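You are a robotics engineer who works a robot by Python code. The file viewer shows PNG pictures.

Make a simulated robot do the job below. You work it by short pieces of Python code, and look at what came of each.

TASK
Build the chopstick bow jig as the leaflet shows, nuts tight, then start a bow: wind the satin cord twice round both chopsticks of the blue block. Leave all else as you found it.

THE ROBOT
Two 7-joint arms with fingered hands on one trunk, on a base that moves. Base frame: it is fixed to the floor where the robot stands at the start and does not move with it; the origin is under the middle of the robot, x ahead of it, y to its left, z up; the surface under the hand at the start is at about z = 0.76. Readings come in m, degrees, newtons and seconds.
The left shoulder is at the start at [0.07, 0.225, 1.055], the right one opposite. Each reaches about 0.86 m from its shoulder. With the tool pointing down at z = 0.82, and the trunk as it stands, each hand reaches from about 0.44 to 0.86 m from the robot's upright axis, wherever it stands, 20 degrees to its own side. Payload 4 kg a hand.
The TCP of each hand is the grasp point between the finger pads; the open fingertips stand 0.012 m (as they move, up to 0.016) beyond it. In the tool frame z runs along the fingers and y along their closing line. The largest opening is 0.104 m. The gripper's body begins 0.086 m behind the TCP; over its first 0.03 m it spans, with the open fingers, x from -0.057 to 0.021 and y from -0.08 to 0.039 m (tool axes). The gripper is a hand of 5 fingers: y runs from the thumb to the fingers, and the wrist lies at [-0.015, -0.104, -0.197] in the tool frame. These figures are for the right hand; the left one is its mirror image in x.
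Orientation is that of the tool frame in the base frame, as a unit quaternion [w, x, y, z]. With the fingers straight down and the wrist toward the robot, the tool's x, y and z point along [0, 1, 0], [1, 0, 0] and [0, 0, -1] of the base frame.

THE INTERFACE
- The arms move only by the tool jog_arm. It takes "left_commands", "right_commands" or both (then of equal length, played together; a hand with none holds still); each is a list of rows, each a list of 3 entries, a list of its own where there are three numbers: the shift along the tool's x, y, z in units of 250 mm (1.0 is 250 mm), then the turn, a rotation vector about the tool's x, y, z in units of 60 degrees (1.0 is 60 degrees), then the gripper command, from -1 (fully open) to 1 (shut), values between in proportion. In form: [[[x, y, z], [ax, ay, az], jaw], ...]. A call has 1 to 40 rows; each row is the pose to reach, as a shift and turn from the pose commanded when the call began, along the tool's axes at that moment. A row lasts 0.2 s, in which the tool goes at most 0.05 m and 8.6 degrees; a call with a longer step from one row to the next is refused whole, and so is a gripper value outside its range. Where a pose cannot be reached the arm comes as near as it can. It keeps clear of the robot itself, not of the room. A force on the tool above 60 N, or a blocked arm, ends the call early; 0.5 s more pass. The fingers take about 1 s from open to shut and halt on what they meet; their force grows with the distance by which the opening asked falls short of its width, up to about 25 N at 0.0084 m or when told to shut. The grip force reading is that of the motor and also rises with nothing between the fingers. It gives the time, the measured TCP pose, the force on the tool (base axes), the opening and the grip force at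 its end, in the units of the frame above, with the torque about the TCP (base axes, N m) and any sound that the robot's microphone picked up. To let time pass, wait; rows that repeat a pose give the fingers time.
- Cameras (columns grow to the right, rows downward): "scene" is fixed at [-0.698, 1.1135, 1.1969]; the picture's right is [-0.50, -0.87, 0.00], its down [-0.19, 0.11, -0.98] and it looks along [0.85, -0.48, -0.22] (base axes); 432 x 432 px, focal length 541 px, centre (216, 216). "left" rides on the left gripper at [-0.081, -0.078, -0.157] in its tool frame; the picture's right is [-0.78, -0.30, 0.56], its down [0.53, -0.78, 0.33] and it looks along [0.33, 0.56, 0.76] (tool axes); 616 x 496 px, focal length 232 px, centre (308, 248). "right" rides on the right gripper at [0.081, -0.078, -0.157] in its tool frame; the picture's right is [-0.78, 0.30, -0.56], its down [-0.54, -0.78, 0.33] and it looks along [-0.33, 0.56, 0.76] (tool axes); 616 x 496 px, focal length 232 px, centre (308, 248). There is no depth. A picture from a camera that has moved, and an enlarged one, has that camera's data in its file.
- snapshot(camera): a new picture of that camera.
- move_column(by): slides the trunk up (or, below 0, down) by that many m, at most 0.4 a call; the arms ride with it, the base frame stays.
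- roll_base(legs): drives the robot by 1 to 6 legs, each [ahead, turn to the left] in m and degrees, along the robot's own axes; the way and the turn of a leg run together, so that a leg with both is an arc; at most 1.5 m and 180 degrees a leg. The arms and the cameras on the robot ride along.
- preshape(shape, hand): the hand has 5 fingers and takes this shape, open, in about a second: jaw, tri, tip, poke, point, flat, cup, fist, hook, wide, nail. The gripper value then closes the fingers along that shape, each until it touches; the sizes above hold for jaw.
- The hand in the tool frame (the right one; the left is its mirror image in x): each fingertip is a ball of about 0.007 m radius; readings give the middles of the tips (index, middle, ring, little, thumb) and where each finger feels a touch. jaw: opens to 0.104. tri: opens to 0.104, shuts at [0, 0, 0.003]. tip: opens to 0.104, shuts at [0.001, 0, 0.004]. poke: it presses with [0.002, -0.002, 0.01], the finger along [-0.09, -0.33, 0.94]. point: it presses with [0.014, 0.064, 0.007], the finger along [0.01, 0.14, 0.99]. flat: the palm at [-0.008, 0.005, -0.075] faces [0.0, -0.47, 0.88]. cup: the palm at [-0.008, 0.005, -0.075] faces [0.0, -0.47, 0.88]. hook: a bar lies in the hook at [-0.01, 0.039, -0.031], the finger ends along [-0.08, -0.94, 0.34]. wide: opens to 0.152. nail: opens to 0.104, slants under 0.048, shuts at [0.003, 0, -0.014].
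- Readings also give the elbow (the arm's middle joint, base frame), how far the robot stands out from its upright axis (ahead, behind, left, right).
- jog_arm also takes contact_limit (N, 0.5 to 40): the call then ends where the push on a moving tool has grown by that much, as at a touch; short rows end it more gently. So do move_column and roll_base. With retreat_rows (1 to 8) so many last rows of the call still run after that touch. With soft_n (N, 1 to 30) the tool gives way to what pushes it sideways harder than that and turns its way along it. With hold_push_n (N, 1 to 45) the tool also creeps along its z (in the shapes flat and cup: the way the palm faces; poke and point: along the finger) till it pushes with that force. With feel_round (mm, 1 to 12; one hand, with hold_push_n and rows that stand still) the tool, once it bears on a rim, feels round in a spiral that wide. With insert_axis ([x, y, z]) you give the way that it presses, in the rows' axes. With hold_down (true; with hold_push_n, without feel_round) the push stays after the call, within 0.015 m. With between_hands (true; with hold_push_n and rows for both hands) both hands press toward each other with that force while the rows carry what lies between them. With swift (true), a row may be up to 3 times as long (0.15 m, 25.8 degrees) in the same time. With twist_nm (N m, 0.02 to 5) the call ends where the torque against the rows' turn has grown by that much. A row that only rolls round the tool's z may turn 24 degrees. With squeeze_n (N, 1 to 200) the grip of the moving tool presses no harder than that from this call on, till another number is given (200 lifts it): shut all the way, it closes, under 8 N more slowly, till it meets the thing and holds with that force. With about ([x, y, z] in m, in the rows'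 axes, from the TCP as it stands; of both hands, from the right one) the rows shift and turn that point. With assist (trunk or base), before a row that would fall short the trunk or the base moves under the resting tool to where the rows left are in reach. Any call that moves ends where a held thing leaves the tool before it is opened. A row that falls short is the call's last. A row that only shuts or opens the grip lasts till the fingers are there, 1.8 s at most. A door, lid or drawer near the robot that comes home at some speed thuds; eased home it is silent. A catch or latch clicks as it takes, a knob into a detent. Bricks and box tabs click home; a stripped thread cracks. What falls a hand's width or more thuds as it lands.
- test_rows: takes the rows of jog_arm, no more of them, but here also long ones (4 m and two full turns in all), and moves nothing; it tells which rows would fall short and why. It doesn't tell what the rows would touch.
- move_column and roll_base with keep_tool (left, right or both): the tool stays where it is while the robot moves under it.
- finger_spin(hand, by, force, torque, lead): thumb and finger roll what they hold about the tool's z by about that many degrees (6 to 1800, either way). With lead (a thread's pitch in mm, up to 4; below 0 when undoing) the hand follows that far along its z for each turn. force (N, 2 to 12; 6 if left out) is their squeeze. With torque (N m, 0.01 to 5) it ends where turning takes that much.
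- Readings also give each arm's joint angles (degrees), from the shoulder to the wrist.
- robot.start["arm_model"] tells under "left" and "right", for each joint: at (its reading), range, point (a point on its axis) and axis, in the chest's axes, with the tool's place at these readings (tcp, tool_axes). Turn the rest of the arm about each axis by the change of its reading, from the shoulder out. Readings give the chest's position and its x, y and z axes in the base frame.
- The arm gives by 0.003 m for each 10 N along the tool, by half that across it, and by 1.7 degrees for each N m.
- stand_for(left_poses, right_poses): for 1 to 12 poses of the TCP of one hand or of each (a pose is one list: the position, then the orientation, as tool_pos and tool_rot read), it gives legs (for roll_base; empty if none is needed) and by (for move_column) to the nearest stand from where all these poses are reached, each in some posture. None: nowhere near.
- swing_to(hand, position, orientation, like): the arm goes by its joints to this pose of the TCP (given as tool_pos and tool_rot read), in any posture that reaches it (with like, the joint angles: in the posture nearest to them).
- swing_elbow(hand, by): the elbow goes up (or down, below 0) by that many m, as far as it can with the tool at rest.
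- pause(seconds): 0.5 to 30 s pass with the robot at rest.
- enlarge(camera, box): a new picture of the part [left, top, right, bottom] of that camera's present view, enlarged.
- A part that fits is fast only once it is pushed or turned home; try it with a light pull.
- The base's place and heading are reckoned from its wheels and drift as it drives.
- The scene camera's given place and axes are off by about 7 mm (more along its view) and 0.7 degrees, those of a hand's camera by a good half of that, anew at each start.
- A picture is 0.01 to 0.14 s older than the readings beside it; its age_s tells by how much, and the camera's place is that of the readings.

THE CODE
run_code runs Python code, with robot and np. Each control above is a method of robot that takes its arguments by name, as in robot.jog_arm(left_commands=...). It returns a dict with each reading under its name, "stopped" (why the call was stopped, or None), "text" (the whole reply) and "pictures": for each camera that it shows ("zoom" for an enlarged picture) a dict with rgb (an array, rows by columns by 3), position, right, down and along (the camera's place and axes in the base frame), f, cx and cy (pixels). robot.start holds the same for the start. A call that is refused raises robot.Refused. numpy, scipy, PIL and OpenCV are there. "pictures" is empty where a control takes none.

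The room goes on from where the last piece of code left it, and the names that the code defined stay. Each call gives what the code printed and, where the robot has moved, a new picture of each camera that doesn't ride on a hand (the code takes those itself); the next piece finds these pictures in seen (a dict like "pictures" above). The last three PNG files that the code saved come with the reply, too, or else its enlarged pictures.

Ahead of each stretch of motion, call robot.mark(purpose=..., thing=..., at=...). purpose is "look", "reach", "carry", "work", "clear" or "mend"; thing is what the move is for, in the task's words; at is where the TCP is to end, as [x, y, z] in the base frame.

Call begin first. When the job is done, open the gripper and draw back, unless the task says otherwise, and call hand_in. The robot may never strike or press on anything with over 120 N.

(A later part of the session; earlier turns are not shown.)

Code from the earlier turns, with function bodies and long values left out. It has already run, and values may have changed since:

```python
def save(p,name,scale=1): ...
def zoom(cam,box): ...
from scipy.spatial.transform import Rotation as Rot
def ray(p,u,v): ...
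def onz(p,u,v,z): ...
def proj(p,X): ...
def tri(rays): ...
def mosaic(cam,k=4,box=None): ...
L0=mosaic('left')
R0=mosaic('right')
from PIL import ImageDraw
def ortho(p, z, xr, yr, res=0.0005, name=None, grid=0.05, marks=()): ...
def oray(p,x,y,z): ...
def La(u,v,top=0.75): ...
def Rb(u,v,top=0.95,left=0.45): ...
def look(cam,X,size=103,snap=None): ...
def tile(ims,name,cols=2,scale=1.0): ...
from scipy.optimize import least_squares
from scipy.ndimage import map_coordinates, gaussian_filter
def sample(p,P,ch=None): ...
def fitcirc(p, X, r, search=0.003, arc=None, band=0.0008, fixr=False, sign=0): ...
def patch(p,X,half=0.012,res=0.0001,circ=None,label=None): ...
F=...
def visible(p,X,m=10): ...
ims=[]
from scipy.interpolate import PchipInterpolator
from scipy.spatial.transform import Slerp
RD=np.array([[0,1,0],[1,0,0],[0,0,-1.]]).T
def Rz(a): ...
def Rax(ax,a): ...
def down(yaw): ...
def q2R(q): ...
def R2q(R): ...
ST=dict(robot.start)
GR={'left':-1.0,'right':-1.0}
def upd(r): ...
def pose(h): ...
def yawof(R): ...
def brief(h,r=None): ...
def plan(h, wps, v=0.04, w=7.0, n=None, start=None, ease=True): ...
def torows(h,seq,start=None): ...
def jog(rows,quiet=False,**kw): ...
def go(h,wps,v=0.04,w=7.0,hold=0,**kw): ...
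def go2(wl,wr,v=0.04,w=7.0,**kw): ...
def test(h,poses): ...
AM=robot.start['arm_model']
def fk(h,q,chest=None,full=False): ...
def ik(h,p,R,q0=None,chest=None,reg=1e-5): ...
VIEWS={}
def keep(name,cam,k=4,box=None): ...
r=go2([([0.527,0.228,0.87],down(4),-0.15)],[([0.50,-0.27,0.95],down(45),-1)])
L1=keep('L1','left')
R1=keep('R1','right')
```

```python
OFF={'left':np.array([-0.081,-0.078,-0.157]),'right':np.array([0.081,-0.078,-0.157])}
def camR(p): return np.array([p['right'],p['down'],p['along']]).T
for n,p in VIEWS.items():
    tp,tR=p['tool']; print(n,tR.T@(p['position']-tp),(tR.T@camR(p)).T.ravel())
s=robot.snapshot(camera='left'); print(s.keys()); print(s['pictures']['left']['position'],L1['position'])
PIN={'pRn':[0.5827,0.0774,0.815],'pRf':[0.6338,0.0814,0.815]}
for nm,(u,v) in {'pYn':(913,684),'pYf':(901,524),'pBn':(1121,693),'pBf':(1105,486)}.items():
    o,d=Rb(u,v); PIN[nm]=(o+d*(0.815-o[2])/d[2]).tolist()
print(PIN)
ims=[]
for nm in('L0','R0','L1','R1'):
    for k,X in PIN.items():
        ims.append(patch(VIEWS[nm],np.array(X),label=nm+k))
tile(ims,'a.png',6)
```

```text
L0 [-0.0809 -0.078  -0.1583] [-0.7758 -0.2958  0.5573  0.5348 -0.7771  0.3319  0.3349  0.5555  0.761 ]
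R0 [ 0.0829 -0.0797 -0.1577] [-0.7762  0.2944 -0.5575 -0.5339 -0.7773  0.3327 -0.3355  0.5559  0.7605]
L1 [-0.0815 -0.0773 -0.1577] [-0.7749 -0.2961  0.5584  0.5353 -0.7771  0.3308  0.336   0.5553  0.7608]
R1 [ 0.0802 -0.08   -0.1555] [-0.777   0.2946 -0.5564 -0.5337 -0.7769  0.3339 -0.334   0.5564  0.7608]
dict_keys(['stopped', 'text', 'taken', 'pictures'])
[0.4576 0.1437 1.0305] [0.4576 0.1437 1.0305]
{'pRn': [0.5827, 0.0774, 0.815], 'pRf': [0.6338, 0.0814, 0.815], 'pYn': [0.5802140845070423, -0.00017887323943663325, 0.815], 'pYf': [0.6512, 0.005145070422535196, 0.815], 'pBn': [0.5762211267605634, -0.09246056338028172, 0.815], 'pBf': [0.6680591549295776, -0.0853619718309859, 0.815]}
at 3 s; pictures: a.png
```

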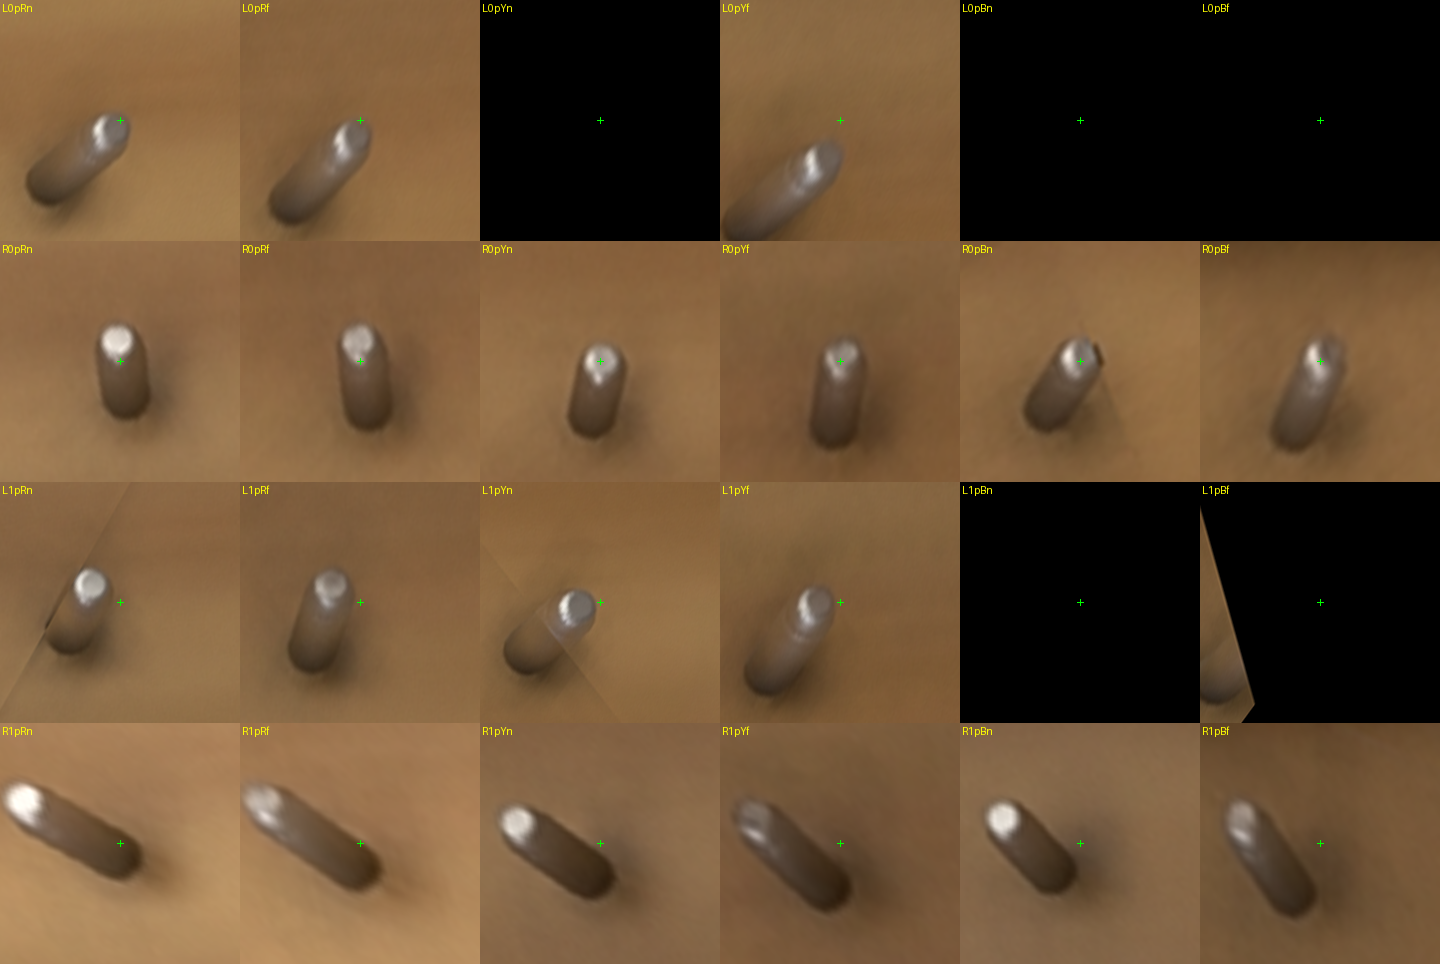

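```python
OBS={}  # (view,point)->normalised image coords
def addobs(view,name,X):
    p=VIEWS[view]; d=camR(p).T@(np.array(X)-p['position']); OBS[(view,name)]=d[:2]/d[2]
picks={'L0':{'pRn':(114,130),'pRf':(115,135),'pYf':(107,156)},
'R0':{'pRn':(117,99),'pRf':(118,99),'pYn':(121,118),'pYf':(122,114),'pBn':(119,113)},
'L1':{'pRn':(91,103),'pRf':(91,102),'pYn':(97,125),'pYf':(96,121)},
'R1':{'pRn':(23,77),'pRf':(21,76),'pYn':(37,98),'pYf':(32,94),'pBn':(43,95),'pBf':(41,93)}}
picks['R0']['pBf']=(125,110)
ims=[]
for v,d in picks.items():
    for k,(a,b) in d.items():
        X=np.array(PIN[k])+np.array([-(b-120)*1e-4,-(a-120)*1e-4,0]); addobs(v,k,X); ims.append(patch(VIEWS[v],X,0.006,0.00005,circ=0.0016,label=v+k))
tile(ims,'a.png',7)
F['studR']=([0.634,-0.158,0.861],0.003); F['studL']=([0.6111,0.1407,0.8607],0.003)
ims=[]
for v in('L1','R1'):
    for k,(X,r) in F.items():
        if visible(VIEWS[v],X): ims.append(patch(VIEWS[v],np.array(X),0.024,0.0002,label=v+k))
tile(ims,'b.png',7)
```

```text
at 3 s; pictures: a.png, b.png
```

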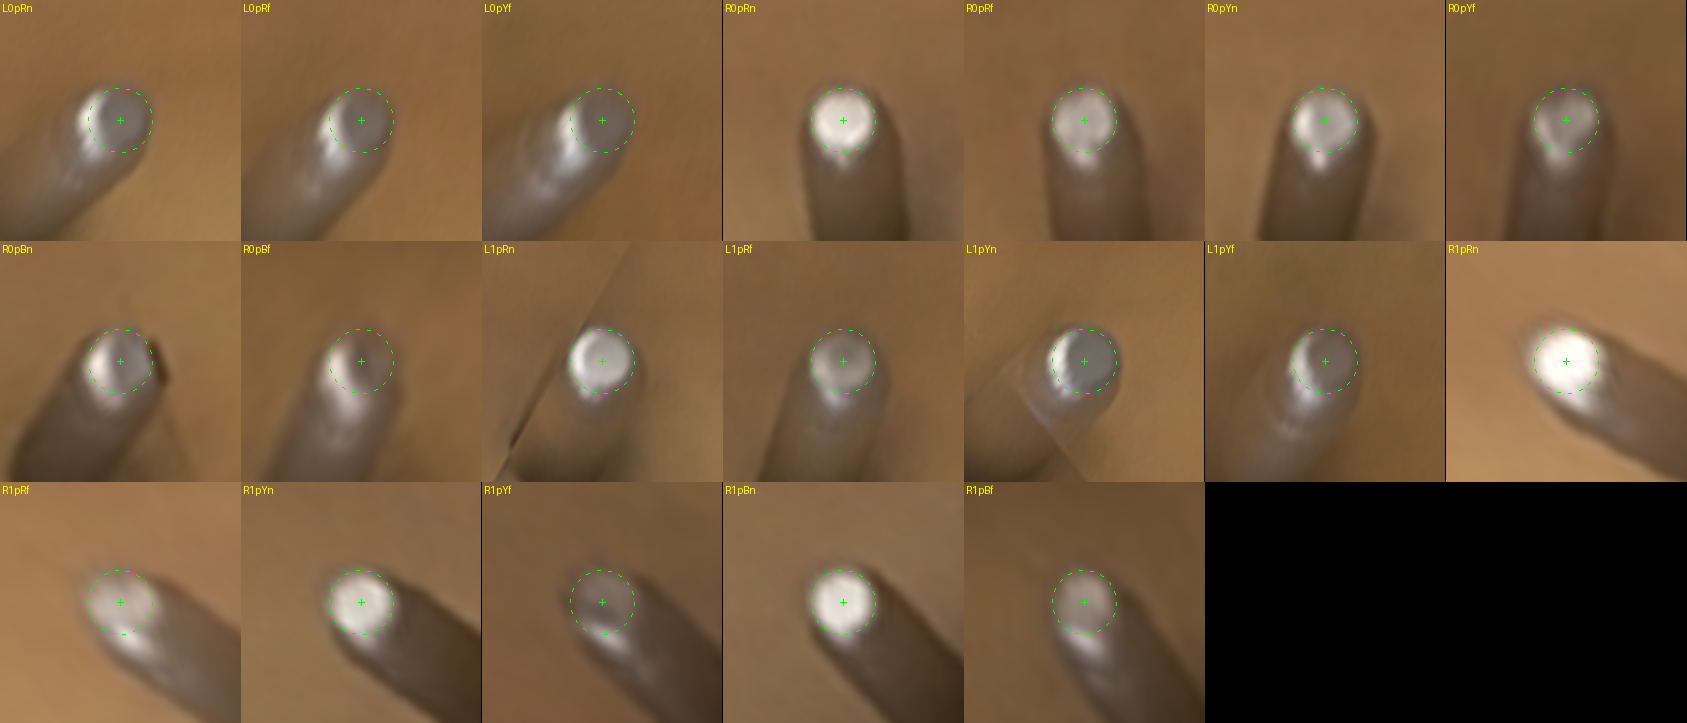

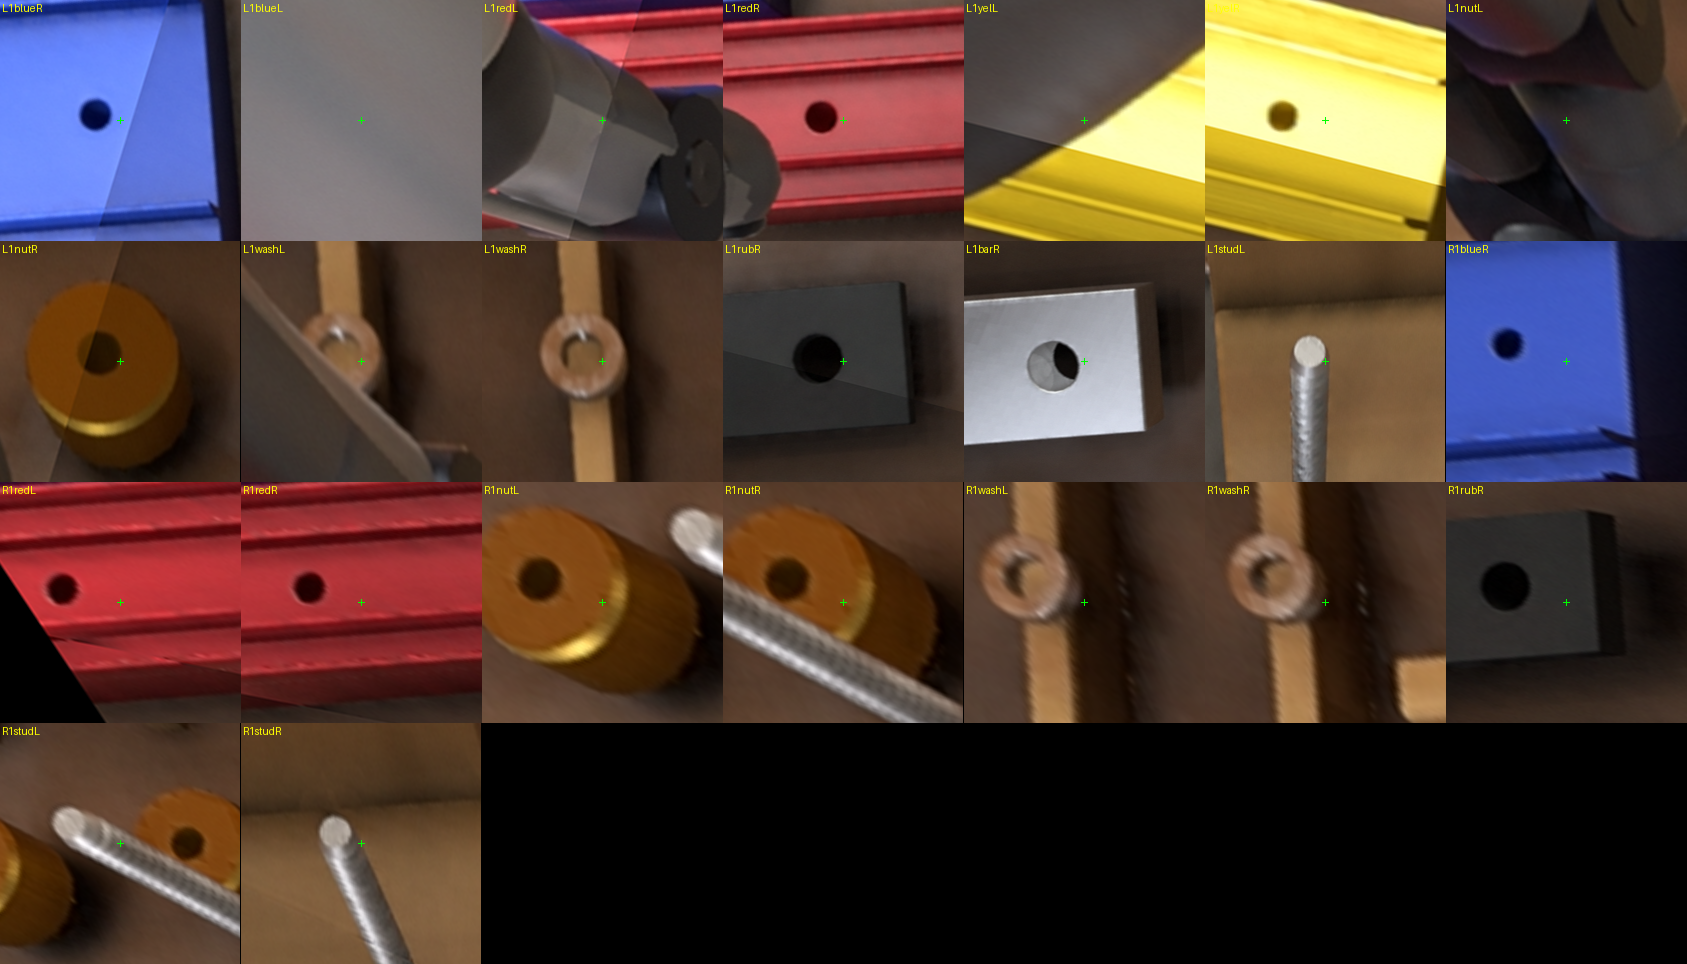

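```python
for v in('L0','R0'):
    for k,(X,r) in F.items():
        if k=='studR' or not visible(VIEWS[v],X): continue
        C,rr,e=fitcirc(VIEWS[v],X,r); addobs(v,k,C)
pk={'L1':{'blueR':(95,114),'redR':(98,117),'yelR':(77,115),'nutR':(99,111),'washR':(101,114),'rubR':(94,117),'barR':(89,125),'studL':(104,110)},
'R1':{'blueR':(61,102),'redL':(62,106),'redR':(68,105),'nutL':(58,97),'nutR':(64,97),'washL':(60,95),'washR':(66,95),'rubR':(59,104),'studL':(68,100),'studR':(94,108)}}
for v,d in pk.items():
    for k,(a,b) in d.items():
        X=np.array(F[k][0])+np.array([-(b-120)*2e-4,-(a-120)*2e-4,0]); C,rr,e=fitcirc(VIEWS[v],X,F[k][1],search=0.0005,band=0.0005); addobs(v,k,C); print(v,k,(C-X)*1000,round(rr*2000,2))
PTS={k:np.array(X,float) for k,(X,r) in F.items()}; PTS.update({k:np.array(X,float) for k,X in PIN.items()})
CAL={'left':np.zeros(6),'right':np.zeros(6)}; VD={}
SAMEZ=[['blueR','blueL','redL','redR','yelL','yelR'],['nutL','nutR'],['washL','washR'],['barL','barR'],['studL','studR'],['pRn','pRf','pYn','pYf','pBn','pBf']]
def campose(p,cal,vd=None):
    if '_nom' not in p:
        U,_,Vt=np.linalg.svd(camR(p)); p['_nom']=(np.array(p['position'],float),U@Vt)
    o,R=p['_nom']
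    o2=o+R@cal[:3]; R2=R@Rot.from_rotvec(cal[3:]).as_matrix()
    if vd is not None: o2=o2+vd[:3]; R2=Rot.from_rotvec(vd[3:]).as_matrix()@R2
    return o2,R2
def BA(sp=0.0002,sr=0.0003,so=0.0003,extra=None,verbose=True):
    views=sorted({v for v,_ in OBS}); names=sorted({k for _,k in OBS})
    vi={v:12+6*i for i,v in enumerate(views)}; n0=12+6*len(views); pi={k:n0+3*i for i,k in enumerate(names)}
    x0=np.r_[CAL['left'],CAL['right'],np.concatenate([VD.get(v,np.zeros(6)) for v in views]),np.concatenate([PTS[k] for k in names])]
    keys=list(OBS)
    def f(x):
        cp={v:campose(VIEWS[v],x[0:6] if VIEWS[v]['cam']=='left' else x[6:12],x[vi[v]:vi[v]+6]) for v in views}
        res=[]
        for v,k in keys:
            o,R=cp[v]; d=R.T@(x[pi[k]:pi[k]+3]-o); res+=list((d[:2]/d[2]-OBS[(v,k)])/so/np.linalg.norm(np.r_[OBS[(v,k)],1]))
        res+=list(x[0:3]/0.003)+list(x[3:6]/0.005)+list(x[6:9]/0.003)+list(x[9:12]/0.005)
        for v in views: res+=list(x[vi[v]:vi[v]+3]/sp)+list(x[vi[v]+3:vi[v]+6]/sr)
        for g in SAMEZ:
            g=[k for k in g if k in pi]
            for k in g[1:]: res.append((x[pi[k]+2]-x[pi[g[0]]+2])/0.0001)
        for k in names: res+=list((x[pi[k]:pi[k]+3]-PTS[k])/0.05)
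        if extra: res+=extra({k:x[pi[k]:pi[k]+3] for k in names})
        return np.array(res)
    s=least_squares(f,x0,loss='soft_l1',f_scale=2,x_scale=0.001); x=s.x
    CAL['left']=x[:6].copy(); CAL['right']=x[6:12].copy()
    for v in views: VD[v]=x[vi[v]:vi[v]+6].copy()
    for k in names: PTS[k]=x[pi[k]:pi[k]+3].copy()
    r=s.fun[:2*len(keys)].reshape(-1,2)
    if verbose:
        sd=np.sqrt(np.diag(np.linalg.inv(s.jac.T@s.jac)))
        print('cost',s.cost,'rms',np.sqrt((r**2).mean()),'worst',[(keys[i],np.round(r[i],1)) for i in np.argsort(-np.abs(r).max(1))[:4]])
        print('cal mm/mrad',{k:np.round(v*1000,2) for k,v in CAL.items()},'sd',np.round(sd[:12]*1000,2))
        for v in views: print(v,np.round(VD[v]*1000,2))
    return s
BA(sp=0.00005,sr=0.0001)
BA(sp=0.0007,sr=0.001)
for k,v in PTS.items(): print(k,v)
dist=lambda a,b:np.linalg.norm(PTS[a]-PTS[b])*1000
print([round(dist(*p),2) for p in[('redL','redR'),('yelL','yelR'),('blueL','blueR'),('pRn','pRf'),('pYn','pYf'),('pBn','pBf'),('barL','barR'),('studL','studR')]])
```

```text
L1 blueR [-0.0629 -0.0102  0.    ] 6.18
L1 redR [0.0369 0.0434 0.    ] 6.35
L1 yelR [-0.1659 -0.037   0.    ] 6.0
L1 nutR [-0.1667  0.0408  0.    ] 8.73
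L1 washR [0.4596 0.2469 0.    ] 16.51
L1 rubR [-0.0597 -0.0129  0.    ] 9.84
L1 barR [0.0141 0.0426 0.    ] 10.16
L1 studL [-0.0518 -0.0566  0.    ] 6.24
R1 blueR [-0.1327 -0.0657  0.    ] 5.99
R1 redL [-0.1822 -0.0303  0.    ] 6.07
R1 redR [-0.1002 -0.034   0.    ] 6.17
R1 nutL [-0.0078  0.1252  0.    ] 8.69
R1 nutR [-0.0751  0.0694  0.    ] 8.69
R1 washL [ 0.5325 -0.1819  0.    ] 16.78
R1 washR [0.3656 0.0305 0.    ] 16.6
R1 rubR [ 0.0026 -0.0253  0.    ] 9.73
R1 studL [-0.0018 -0.1326  0.    ] 6.36
R1 studR [-0.1746  0.046   0.    ] 6.17
cost 23.320687912045223 rms 0.5099552281492239 worst [(('L0', 'pRn'), array([-1.3, -0.5])), (('R1', 'pYn'), array([-1.3, -0.6])), (('R1', 'pRn'), array([-1.2, -0.8])), (('L1', 'pRf'), array([1.2, 0.1]))]
cal mm/mrad {'left': array([  5.18,   1.7 ,  -2.95,  -0.95,  -0.78, -12.36]), 'right': array([  0.65,   0.16,   0.2 ,  -0.01,  -4.13, -10.4 ])} sd [1.31 0.85 1.76 0.79 0.6  0.55 1.34 0.83 1.81 0.51 0.71 0.84]
L0 [ 0.01 -0.    0.02 -0.   -0.04  0.04]
L1 [-0.01 -0.   -0.02  0.    0.04 -0.04]
R0 [-0.    0.    0.   -0.   -0.01  0.07]
R1 [ 0.   -0.   -0.   -0.01  0.01 -0.07]
cost 9.982647943346443 rms 0.297002875435525 worst [(('L0', 'pRn'), array([-1. , -0.1])), (('R1', 'pRn'), array([-0.8,  0.2])), (('R1', 'pYn'), array([-0.8, -0.3])), (('L1', 'pYn'), array([-0.4, -0.8]))]
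cal mm/mrad {'left': array([ 2.  ,  0.57, -0.88,  1.44,  0.91, -6.26]), 'right': array([-0.93, -2.68, -0.37, -4.56, -2.51, -4.49])} sd [1.86 1.84 1.93 2.05 1.53 2.33 1.73 1.7  2.01 1.87 1.54 2.37]
L0 [ 0.34  0.16  0.22  0.3  -0.55  0.56]
L1 [-0.41 -0.27 -0.25 -0.51  0.41 -0.43]
R0 [ 0.09  0.08 -0.29 -0.06 -0.32  0.9 ]
R1 [-0.03  0.02  0.32 -0.4   0.39 -0.81]
blueR [0.5737 0.2876 0.781 ]
blueL [0.5662 0.3772 0.781 ]
redL [0.52   0.3023 0.781 ]
redR [0.5239 0.2525 0.781 ]
yelL [0.5432 0.5342 0.781 ]
yelR [0.5266 0.4661 0.781 ]
nutL [0.6703 0.304  0.7857]
nutR [0.6749 0.2442 0.7856]
washL [0.7442 0.3229 0.7801]
washR [0.748  0.273  0.7801]
rubR [0.4667 0.24   0.7824]
barR [0.4149 0.2358 0.7905]
barL [0.3916 0.5308 0.7905]
studL [0.6076 0.1416 0.8646]
studR [ 0.6305 -0.1533  0.8646]
pRn [0.58   0.0794 0.8203]
pRf [0.6299 0.0834 0.8203]
pYn [0.576  0.0029 0.8203]
pYf [0.6457 0.0084 0.8203]
pBn [ 0.573  -0.0874  0.8203]
pBf [ 0.6628 -0.0805  0.8203]
[np.float64(49.97), np.float64(70.13), np.float64(89.91), np.float64(50.07), np.float64(69.89), np.float64(90.02), np.float64(295.9), np.float64(295.79)]
at 3 s; pictures: none, as the robot has not moved
```

```python
def dims(P):
    out=[]
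    for a,b,d in[('redL','redR',.05),('yelL','yelR',.07),('blueL','blueR',.09),('pRn','pRf',.05),('pYn','pYf',.07),('pBn','pBf',.09)]:
        if a in P and b in P: out.append((np.linalg.norm(P[a]-P[b])-d)/0.00015)
    return out
BA(sp=0.0006,sr=0.0008,extra=dims,verbose=False)
def cor(p,vd=None):
    o,R=campose(p,CAL[p['cam']],vd); q=dict(p); q.update(position=o,right=R[:,0],down=R[:,1],along=R[:,2]); return q
def cv(v): return cor(VIEWS[v],VD.get(v))
ortho(cv('L1'),0.781,(0.46,0.62),(0.17,0.36),0.0002,'a.png',grid=0.01)
c=(PTS['redL']+PTS['redR'])/2; d=(PTS['redL']-PTS['redR']); d/=np.linalg.norm(d); yaw=np.degrees(np.arctan2(-d[0],d[1])); g=c-0.036*d; print(c,yaw,g)
r=go('left',[([g[0],g[1],0.83],down(yaw),0.03),([g[0],g[1],0.803],None,0.03,0.02)])
print(ST['left_fingertips'])
L2=keep('L2','left'); save(L2,'b.png',0.5)
```

```text
[0.5217 0.2775 0.7809] 4.4917861231149745 [0.5245 0.2416 0.7809]
t=4.3 left: pos [0.5232 0.239  0.7997] yaw 4.46 z [ 0.0028  0.0001 -1.    ] F [0.0, 0.7, 0.9] T [-0.03, 0.03, 0.01] w 0.0495 g 0.1 stop None
    left joints allow a turn about the tool's z of: [220.0, -110.0]
[[-0.0096, 0.032, 0.0039], [0.0091, 0.0321, 0.004], [0.0251, -0.0065, -0.0543], [0.0357, -0.0082, -0.0625], [-0.0002, -0.0331, 0.0028]]
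(496, 616, 3) 927.3 1232.0 992.0
at 4 s; pictures: scene, a.png, b.png
```

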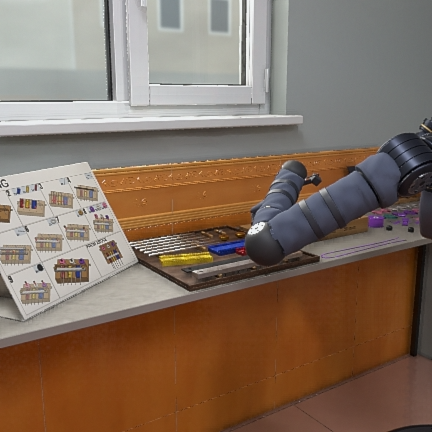

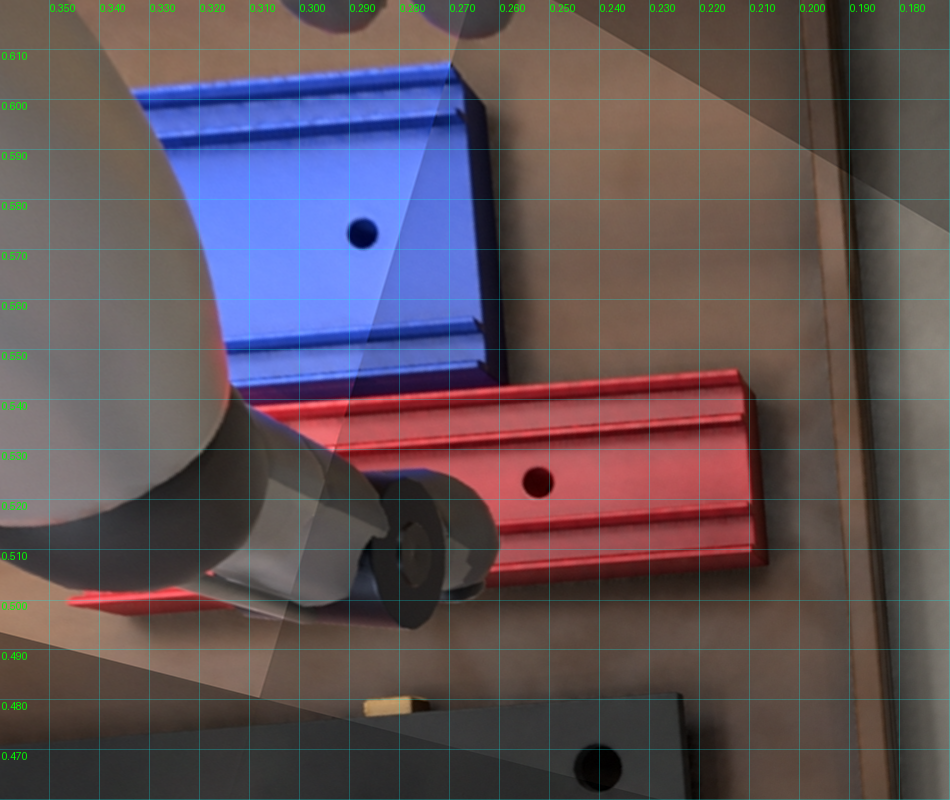

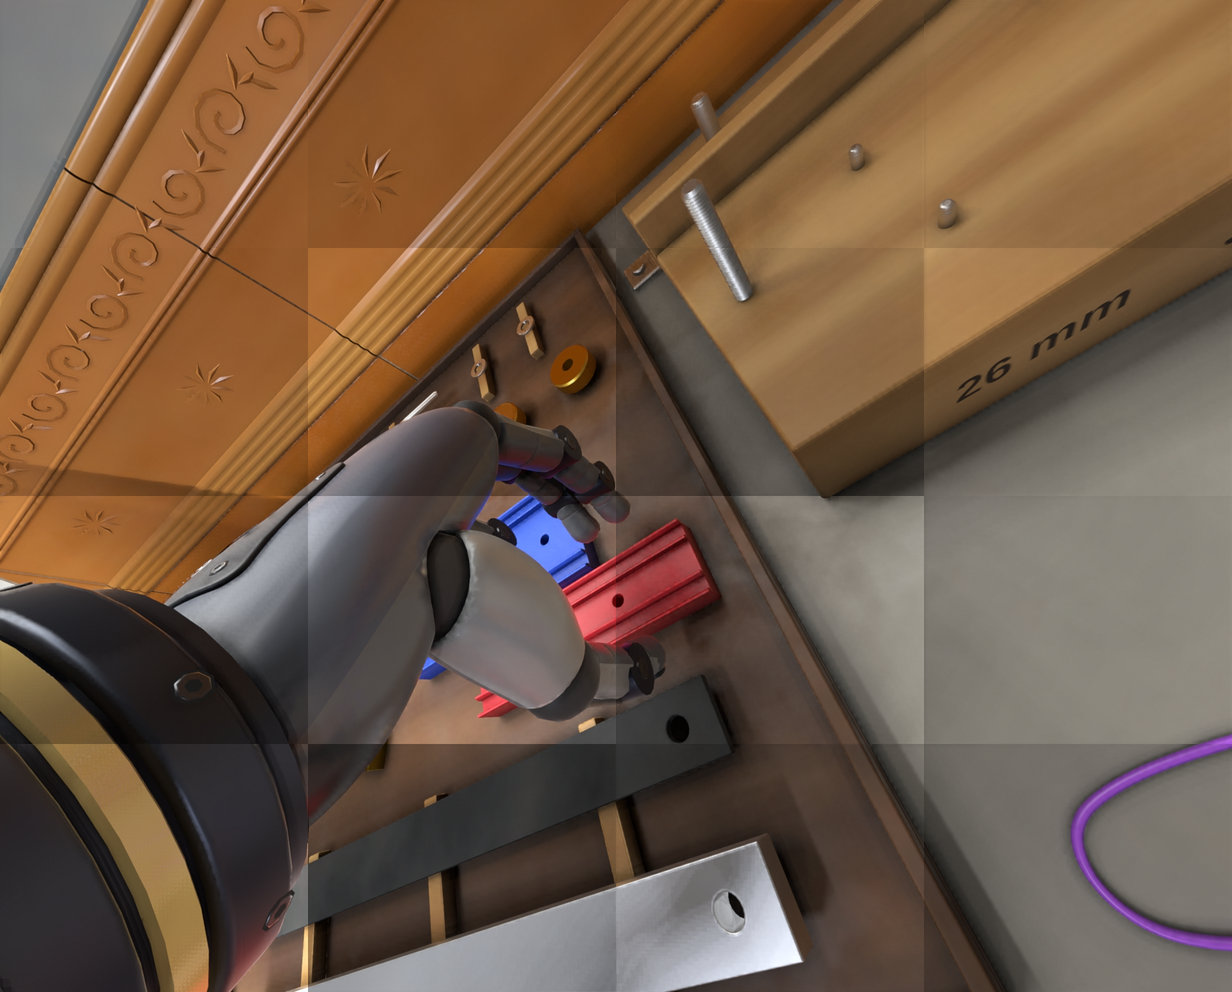

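```python
RAD={k:r for k,(X,r) in F.items()}; RAD.update({k:0.0015 for k in PIN}); RAD.update(blueR=.0031,blueL=.0031,redL=.0031,redR=.0031,yelL=.0031,yelR=.0031,nutL=.0043,nutR=.0043,rubR=.0048,barR=.0049,barL=.0049)
def addobs_c(view,name,X,pc):
    d=camR(pc).T@(np.array(X)-pc['position']); OBS[(view,name)]=d[:2]/d[2]
def pnp(view,sp=0.0006,sr=0.0008,so=0.0003):
    p=VIEWS[view]; ks=[k for v,k in OBS if v==view]
    def f(x):
        o,R=campose(p,CAL[p['cam']],x); res=[]
        for k in ks:
            d=R.T@(PTS[k]-o); res+=list((d[:2]/d[2]-OBS[(view,k)])/so/np.linalg.norm(np.r_[OBS[(view,k)],1]))
        return np.r_[res,x[:3]/sp,x[3:]/sr]
    s=least_squares(f,np.zeros(6),loss='soft_l1',f_scale=2,x_scale=0.001); VD[view]=s.x
    print(view,'vd',np.round(s.x*1000,2),'res',{k:np.round(np.linalg.norm(s.fun[2*i:2*i+2]),1) for i,k in enumerate(ks)})
def register(view,names,search=0.0025,name='reg.png',**kw):
    pc=cv(view); ims=[]
    for k in names:
        if not visible(pc,PTS[k]): continue
        C,rr,e=fitcirc(pc,PTS[k],RAD[k],search=search,band=0.0004,fixr=RAD[k]<0.002)
        addobs_c(view,k,C,pc); ims.append(patch(pc,C,max(0.006,RAD[k]*1.5),max(0.006,RAD[k]*1.5)/90,circ=rr,label=f'{k} {np.round((C-PTS[k])[:2]*1000,1)}'))
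    if name: tile(ims,name,8)
    pnp(view,**kw)
def toolfromview(view):
    p=VIEWS[view]; h=p['cam']; o,R=campose(p,np.zeros(6),VD.get(view))
    Rt=R@CAMR[h].T
    return o-Rt@OFF[h],Rt
CAMR={}
for h in('left','right'):
    CAMR[h]=Rot.from_matrix(np.array([p['tool'][1].T@campose(p,np.zeros(6))[1] for p in VIEWS.values() if p['cam']==h])).mean().as_matrix()
register('L2',['blueR','redR','nutR','rubR','barR','studL'])
print(toolfromview('L2'),pose('left'))
CMD={'left':(np.array([0.5228,0.2389,0.8002]),down(4.5)),'right':(np.array([0.50,-0.27,0.95]),down(45))}
def jog(rows,quiet=False,tgt=None,**kw):
    r=upd(robot.jog_arm(**{h+'_commands':v for h,v in rows.items()},**kw))
    for h,v in rows.items():
        GR[h]=v[-1][2]
        p0,R0_=CMD[h]; pe=p0+R0_@np.array(v[-1][0])*0.25; Re=R0_@Rot.from_rotvec(np.radians(np.array(v[-1][1])*60)).as_matrix()
        if r['stopped'] or any(k in kw for k in('hold_push_n','soft_n','about','assist')): CMD[h]=pose(h)
        else: CMD[h]=(pe,Re)
        if not quiet: brief(h,r if h==list(rows)[-1] else None); print('    meas-cmd mm',np.round((pose(h)[0]-CMD[h][0])*1000,1),'deg',np.round(np.degrees(Rot.from_matrix(pose(h)[1]@CMD[h][1].T).as_rotvec()),2))
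    return r
def go(h,wps,v=0.04,w=7.0,hold=0,**kw):
    seq=plan(h,wps,v,w,start=CMD[h]); seq+= [seq[-1]]*hold
    return jog({h:torows(h,seq,CMD[h])},**kw)
def go2(wl,wr,v=0.04,w=7.0,**kw):
    W={'left':wl,'right':wr}; n=max(len(plan(h,W[h],v,w,start=CMD[h])) for h in W)
    return jog({h:torows(h,plan(h,W[h],v,w,n,start=CMD[h]),CMD[h]) for h in W},**kw)
def grip(h,g,n=1,**kw): return jog({h:[[[0,0,0],[0,0,0],g]]*n},**kw)
r=go('left',[([g[0],g[1],0.7825],None,None,0.006)],contact_limit=4)
```

```text
L2 vd [ 0.47  1.76  0.46  1.79  0.25 -2.74] res {'blueR': np.float64(0.5), 'redR': np.float64(0.1), 'nutR': np.float64(0.3), 'rubR': np.float64(0.7), 'barR': np.float64(1.6), 'studL': np.float64(0.8)}
(array([0.524 , 0.2401, 0.802 ]), array([[-0.0748,  0.9972,  0.0041],
       [ 0.9972,  0.0748, -0.0015],
       [-0.0018,  0.004 , -1.    ]])) (array([0.5232, 0.239 , 0.7997]), array([[-0.0777,  0.997 ,  0.0028],
       [ 0.997 ,  0.0777,  0.0001],
       [-0.0001,  0.0028, -1.    ]]))
t=5.7 left: pos [0.525  0.2414 0.7836] yaw 4.46 z [ 0.0028  0.0001 -1.    ] F [0.2, -0.6, 0.7] T [-0.04, 0.0, 0.03] w 0.0489 g 0.0 stop None
    left joints allow a turn about the tool's z of: [220.0, -40.0]
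    meas-cmd mm [ 0.5 -0.2  1.1] deg [ 0.01 -0.16 -0.04]
at 6 s; pictures: scene, reg.png
```

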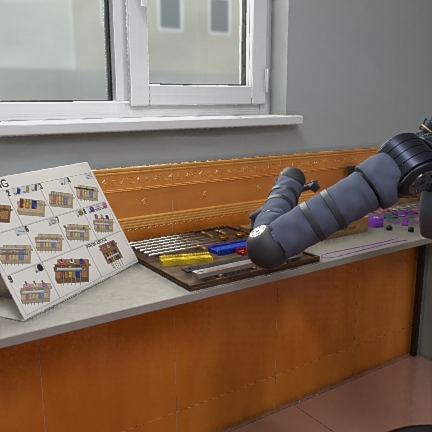

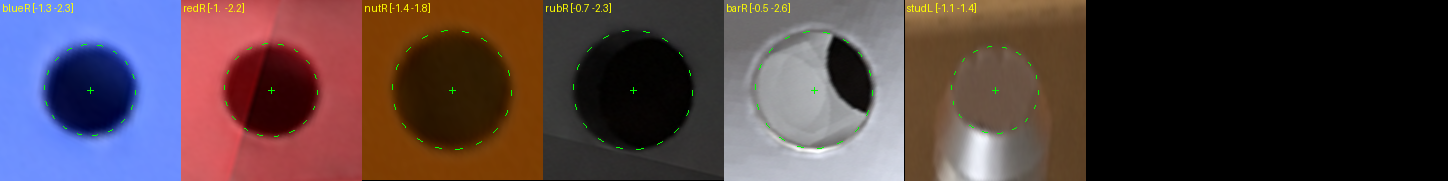

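```python
r=grip('left',1.0,squeeze_n=20)
print(ST['left_fingertips'])
L3=keep('L3','left')
register('L3',['blueR','nutR','rubR','barR','studL'])
pc=cv('L3'); C,rr,e=fitcirc(pc,PTS['redR'],0.0031,search=0.004); print(C-PTS['redR'],rr,e)
ortho(pc,0.781,(0.48,0.58),(0.19,0.32),0.00012,'a.png',grid=0.01,marks=[PTS['redR']])
```

```text
t=7.0 left: pos [0.5251 0.2412 0.7836] yaw 4.46 z [ 0.0028  0.0001 -1.    ] F [0.4, 1.0, 0.5] T [0.01, 0.0, -0.04] w 0.0308 g 19.7 stop None
    left_mean force: [0.05, 0.03, -0.29] | left_touch: [[-0.0102, 0.0152, 0.004], [0.0094, 0.0157, 0.0043], -, -, [0.0001, -0.0201, 0.0031]] | right_mean force: [-0.06, -0.15, 0.15] | left joints allow a turn about the tool's z of: [220.0, -40.0]
    meas-cmd mm [ 0.6 -0.4  1.1] deg [ 0.01 -0.16 -0.04]
[[-0.0085, 0.0202, 0.004], [0.0091, 0.0201, 0.004], [0.0246, -0.0069, -0.0578], [0.0359, -0.0088, -0.0633], [0.0004, -0.0247, 0.0025]]
(496, 616, 3) 927.3 1232.0 992.0
L3 vd [ 0.78  1.57  0.15  0.36 -0.02  0.05] res {'blueR': np.float64(0.2), 'nutR': np.float64(0.3), 'rubR': np.float64(0.4), 'barR': np.float64(0.4), 'studL': np.float64(0.1)}
[-0.0018 -0.0002  0.    ] 0.003079087720598426 4.2119570152777944e-05
at 7 s; pictures: scene, reg.png, a.png
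```

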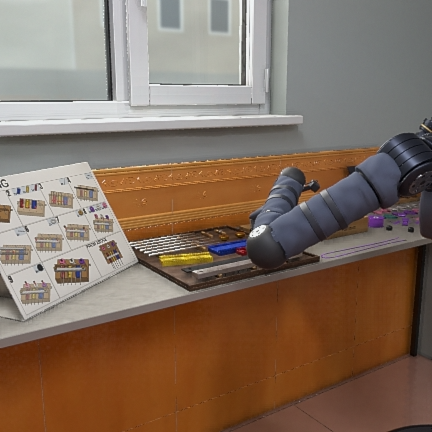

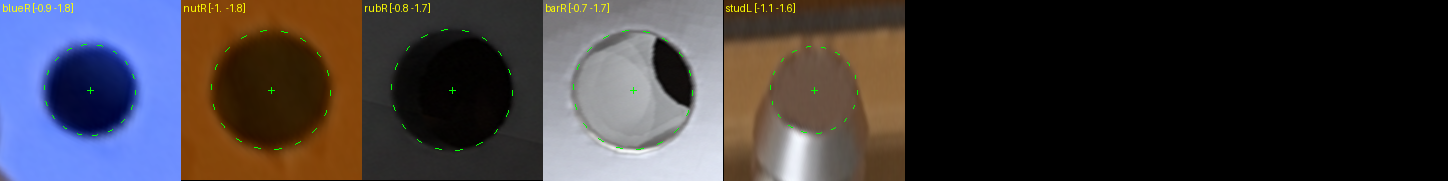

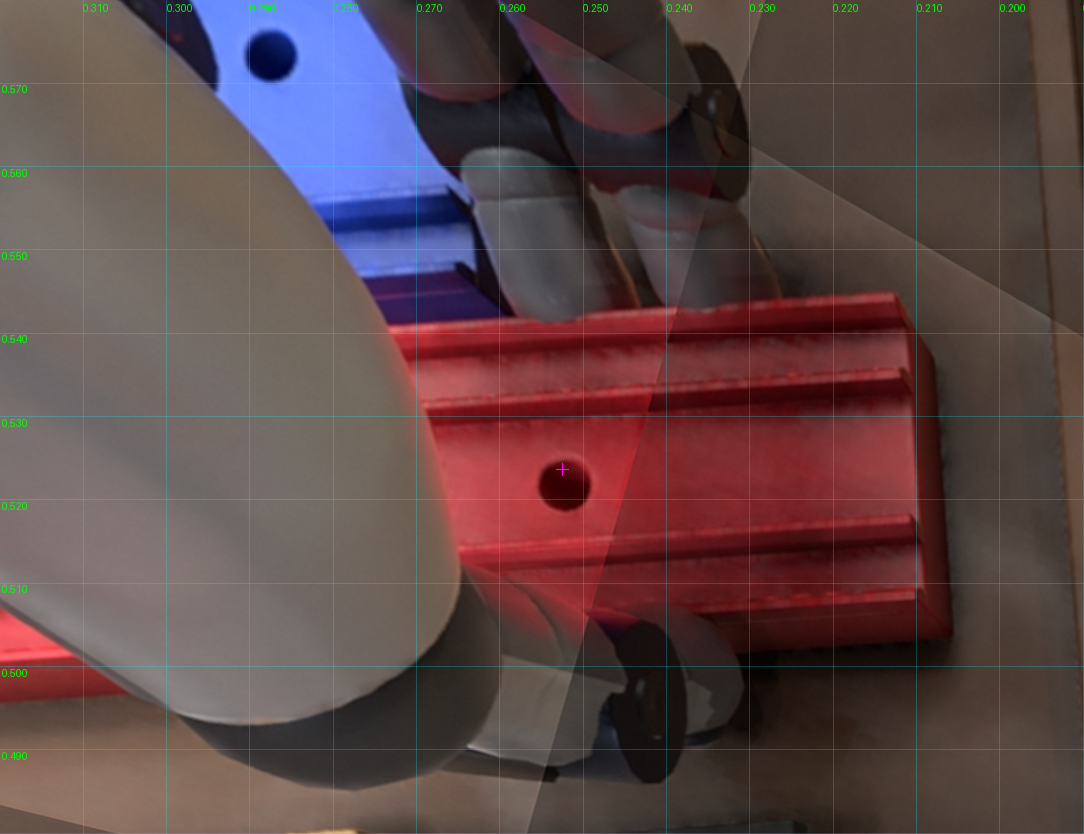

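```python
tp,tR=toolfromview('L3'); print(tp, tR.T@(C-tp))
pr=(PTS['pRn']+PTS['pRf'])/2; dj=PTS['pBf']-PTS['pBn']; JY=np.degrees(np.arctan2(dj[1],dj[0])); ds=PTS['studL']-PTS['studR']; print(JY,np.degrees(np.arctan2(-ds[0],ds[1])))
JY=4.45
U=Rz(JY)@np.array([1,0,0.]); V=Rz(JY)@np.array([0,1,0.])
Rp=down(JY-90); hole_t=tR.T@(C-tp)
tgt=PTS['pRn']-Rp@hole_t; tgt[2]=0.845; print(tgt)
robot.mark(purpose='carry',thing='red block',at=[*tgt[:2],0.825])
p0=CMD['left'][0]
r=go('left',[([p0[0]-0.001,p0[1],0.81],None,None,0.015),([0.53,0.21,0.89],down(-15)),([0.555,0.11,0.895],down(-75)),([*tgt[:2],0.865],Rp),([*tgt[:2],0.845],Rp,None,0.015)])
L4=keep('L4','left'); R4=keep('R4','right'); save(L4,'a.png',0.5)
save(look('right',[0.6,0.08,0.83],103),'b.png',2)
```

```text
[0.5262 0.2425 0.7844] [ 0.0102 -0.0037  0.0035]
4.444801801499891 4.456451430320124
[0.57  0.075 0.845]
t=11.1 left: pos [0.5711 0.0757 0.8475] yaw -85.07 z [ 0.0022 -0.0039 -1.    ] F [-0.3, -0.4, 0.3] T [0.01, -0.01, 0.02] w 0.0282 g 20.4 stop None
    left_touch: [[-0.0087, 0.0152, 0.004], [0.0084, 0.0162, 0.0037], -, -, [-0.0002, -0.0201, 0.003]] | left joints allow a turn about the tool's z of: [120.0, -210.0]
    meas-cmd mm [1.1 0.7 2.5] deg [-0.22 -0.12  0.48]
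(496, 616, 3) 927.3 1232.0 992.0
(496, 616, 3) 927.3 1232.0 992.0
at 11 s; pictures: scene, a.png, b.png
```

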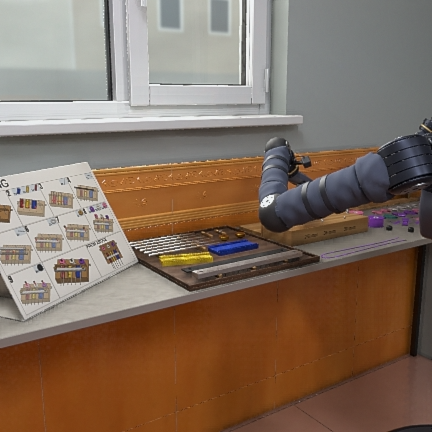

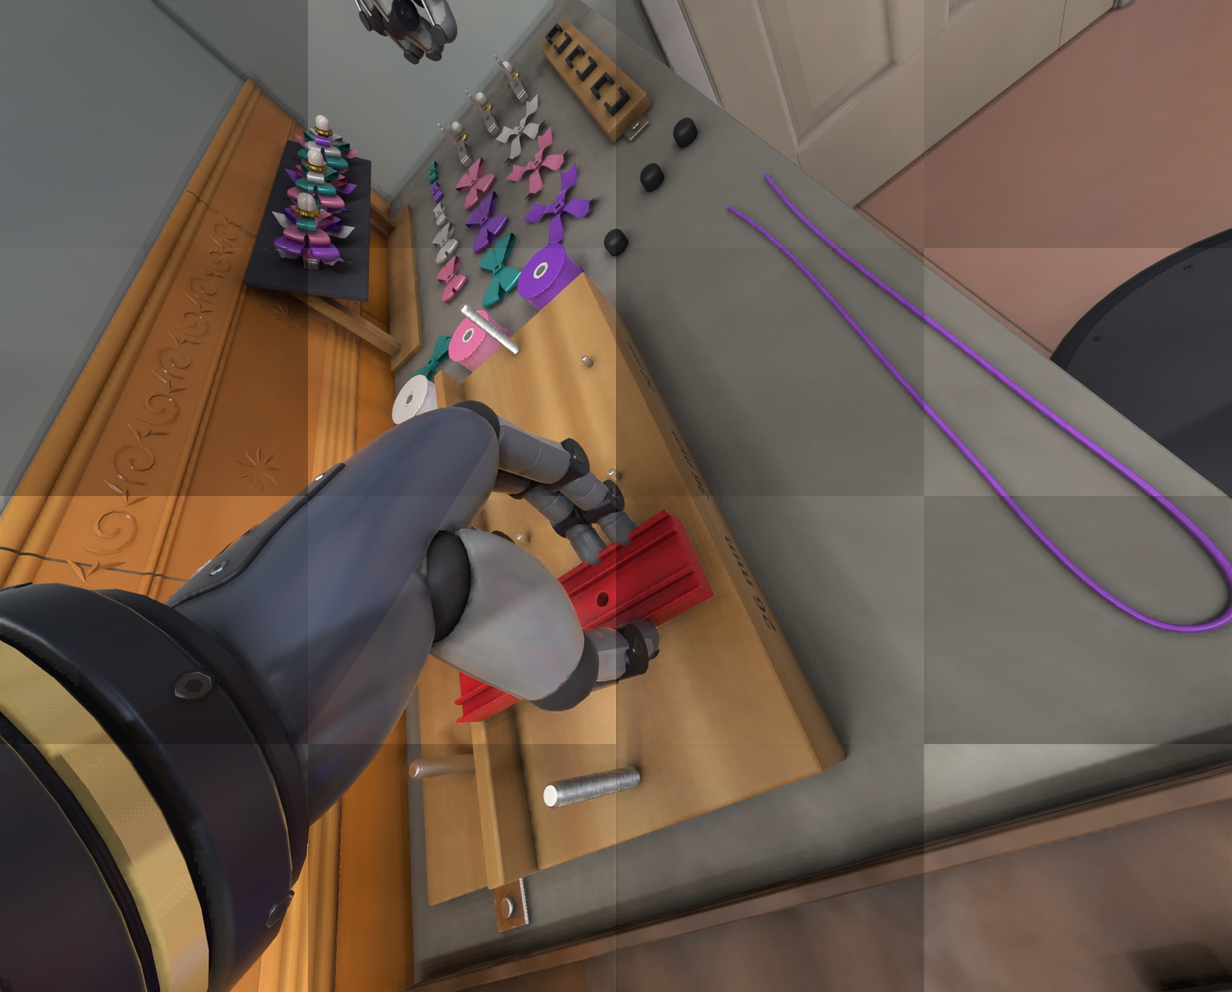

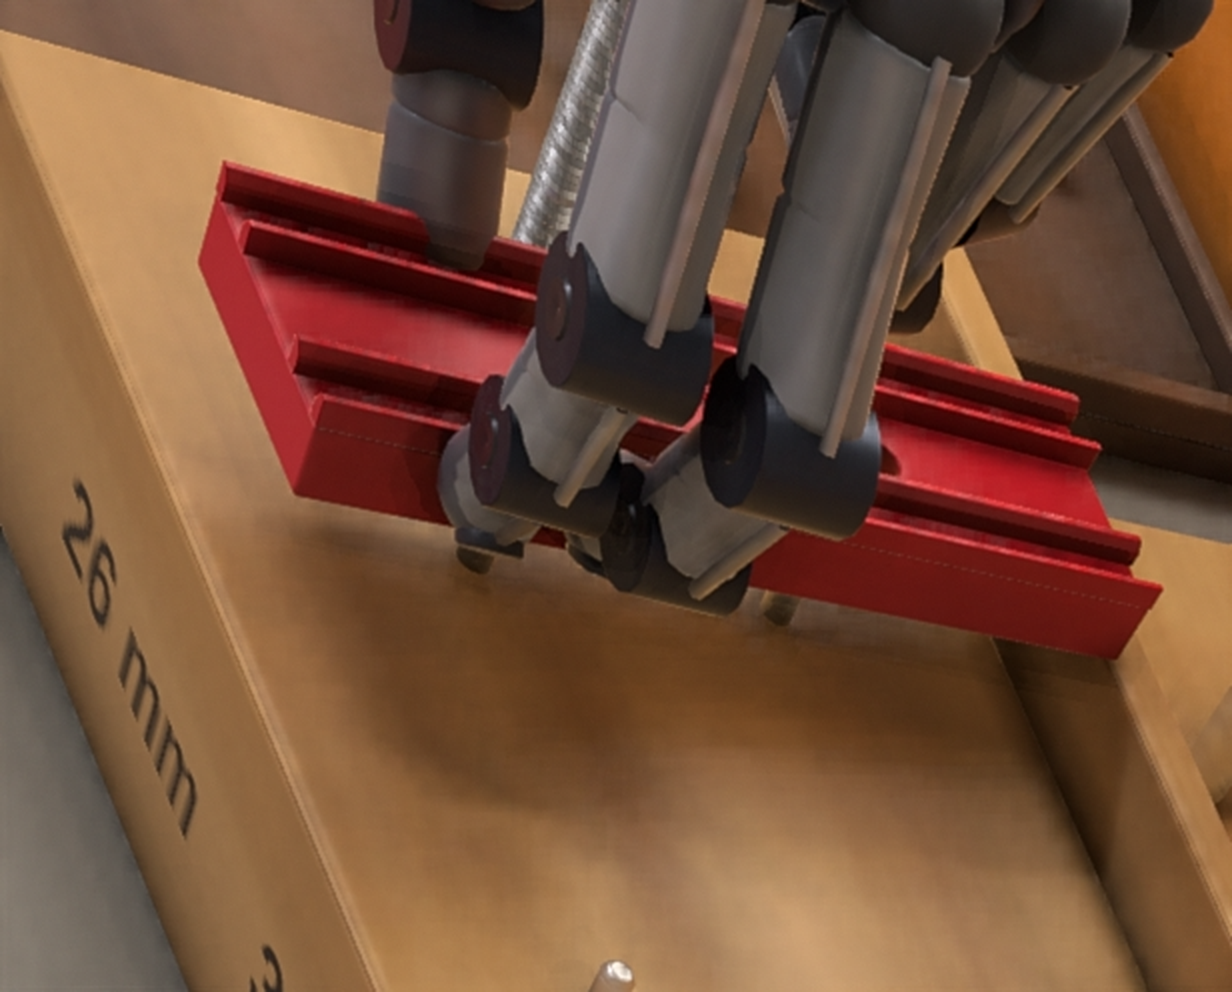

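```python
ZR=look('right',[0.6,0.08,0.83],103); ZR['cam']='right'
register('L4',['studL','studR','pBn','pYf'],search=0.004,name='a.png')
BA(sp=0.00005,sr=0.0001,extra=dims)
BA(sp=0.0006,sr=0.0008,extra=dims)
ims=[]
for v in('R0','R1','L4'):
    for X in([0.56,-0.235,0.795],[0.645,-0.225,0.795],[0.735,-0.235,0.795]):
        ims.append(patch(cv(v),np.array(X),0.05,0.0003,label=v))
tile(ims,'b.png',3)
```

```text
L4 vd [ 1.79 -1.1  -0.74 -2.66 -0.27  0.84] res {'studL': np.float64(0.8), 'studR': np.float64(13.2), 'pBn': np.float64(3.5), 'pYf': np.float64(5.6)}
cost 234.76273694986386 rms 1.4023348445326975 worst [(('L4', 'studR'), array([-10.4,  -1.1])), (('L2', 'barR'), array([-6.5,  0.8])), (('L2', 'studL'), array([5.4, 0. ])), (('L2', 'rubR'), array([-3.2,  1.1]))]
cal mm/mrad {'left': array([-0.2 ,  1.36,  0.01,  4.8 ,  3.29, -5.53]), 'right': array([-1.87, -3.19, -1.35, -6.35, -0.22, -3.39])} sd [1.19 0.73 1.63 0.56 0.33 0.32 1.21 0.73 1.64 0.4  0.62 0.43]
L0 [ 0.01 -0.01  0.   -0.03 -0.02  0.03]
L1 [-1.15 -1.76 -0.18 -0.13  0.24 -0.03]
L2 [-0.   0.2  0.4  0.2 -0.  -0.1]
L3 [ 0.13  0.03 -0.01 -0.   -0.08  0.05]
L4 [-0.01 -0.01 -0.   -0.06  0.    0.05]
R0 [ 0.01  0.02  0.03  0.03 -0.08  0.13]
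R1 [ 0.   -0.02 -0.03 -0.08  0.03 -0.13]
cost 48.073335987098844 rms 0.650527619514638 worst [(('L4', 'studR'), array([-4.8, -1.2])), (('L4', 'pYf'), array([2.5, 0.2])), (('R1', 'pYf'), array([1.8, 0.2])), (('L4', 'pBn'), array([0.1, 1.5]))]
cal mm/mrad {'left': array([ 0.39,  1.62, -0.1 ,  5.16,  1.07, -5.96]), 'right': array([-2.  , -3.05, -1.07, -4.95, -0.22, -3.29])} sd [1.28 0.9  1.68 1.6  1.04 1.69 1.4  0.98 1.74 1.45 1.25 1.79]
L0 [-0.01 -0.26 -0.07 -0.46 -0.01  0.54]
L1 [-0.84 -1.4  -0.11 -0.86  0.77 -0.12]
L2 [ 0.16  0.61  0.44  1.43  0.3  -2.55]
L3 [ 0.5   0.39  0.09  0.07 -0.06  0.23]
L4 [ 0.28  0.01 -0.36 -1.31  0.04  0.88]
R0 [-0.21 -0.1  -0.14  0.24 -0.59  0.76]
R1 [ 0.01  0.35  0.17 -0.77  0.26 -0.76]
at 11 s; pictures: a.png, b.png
```

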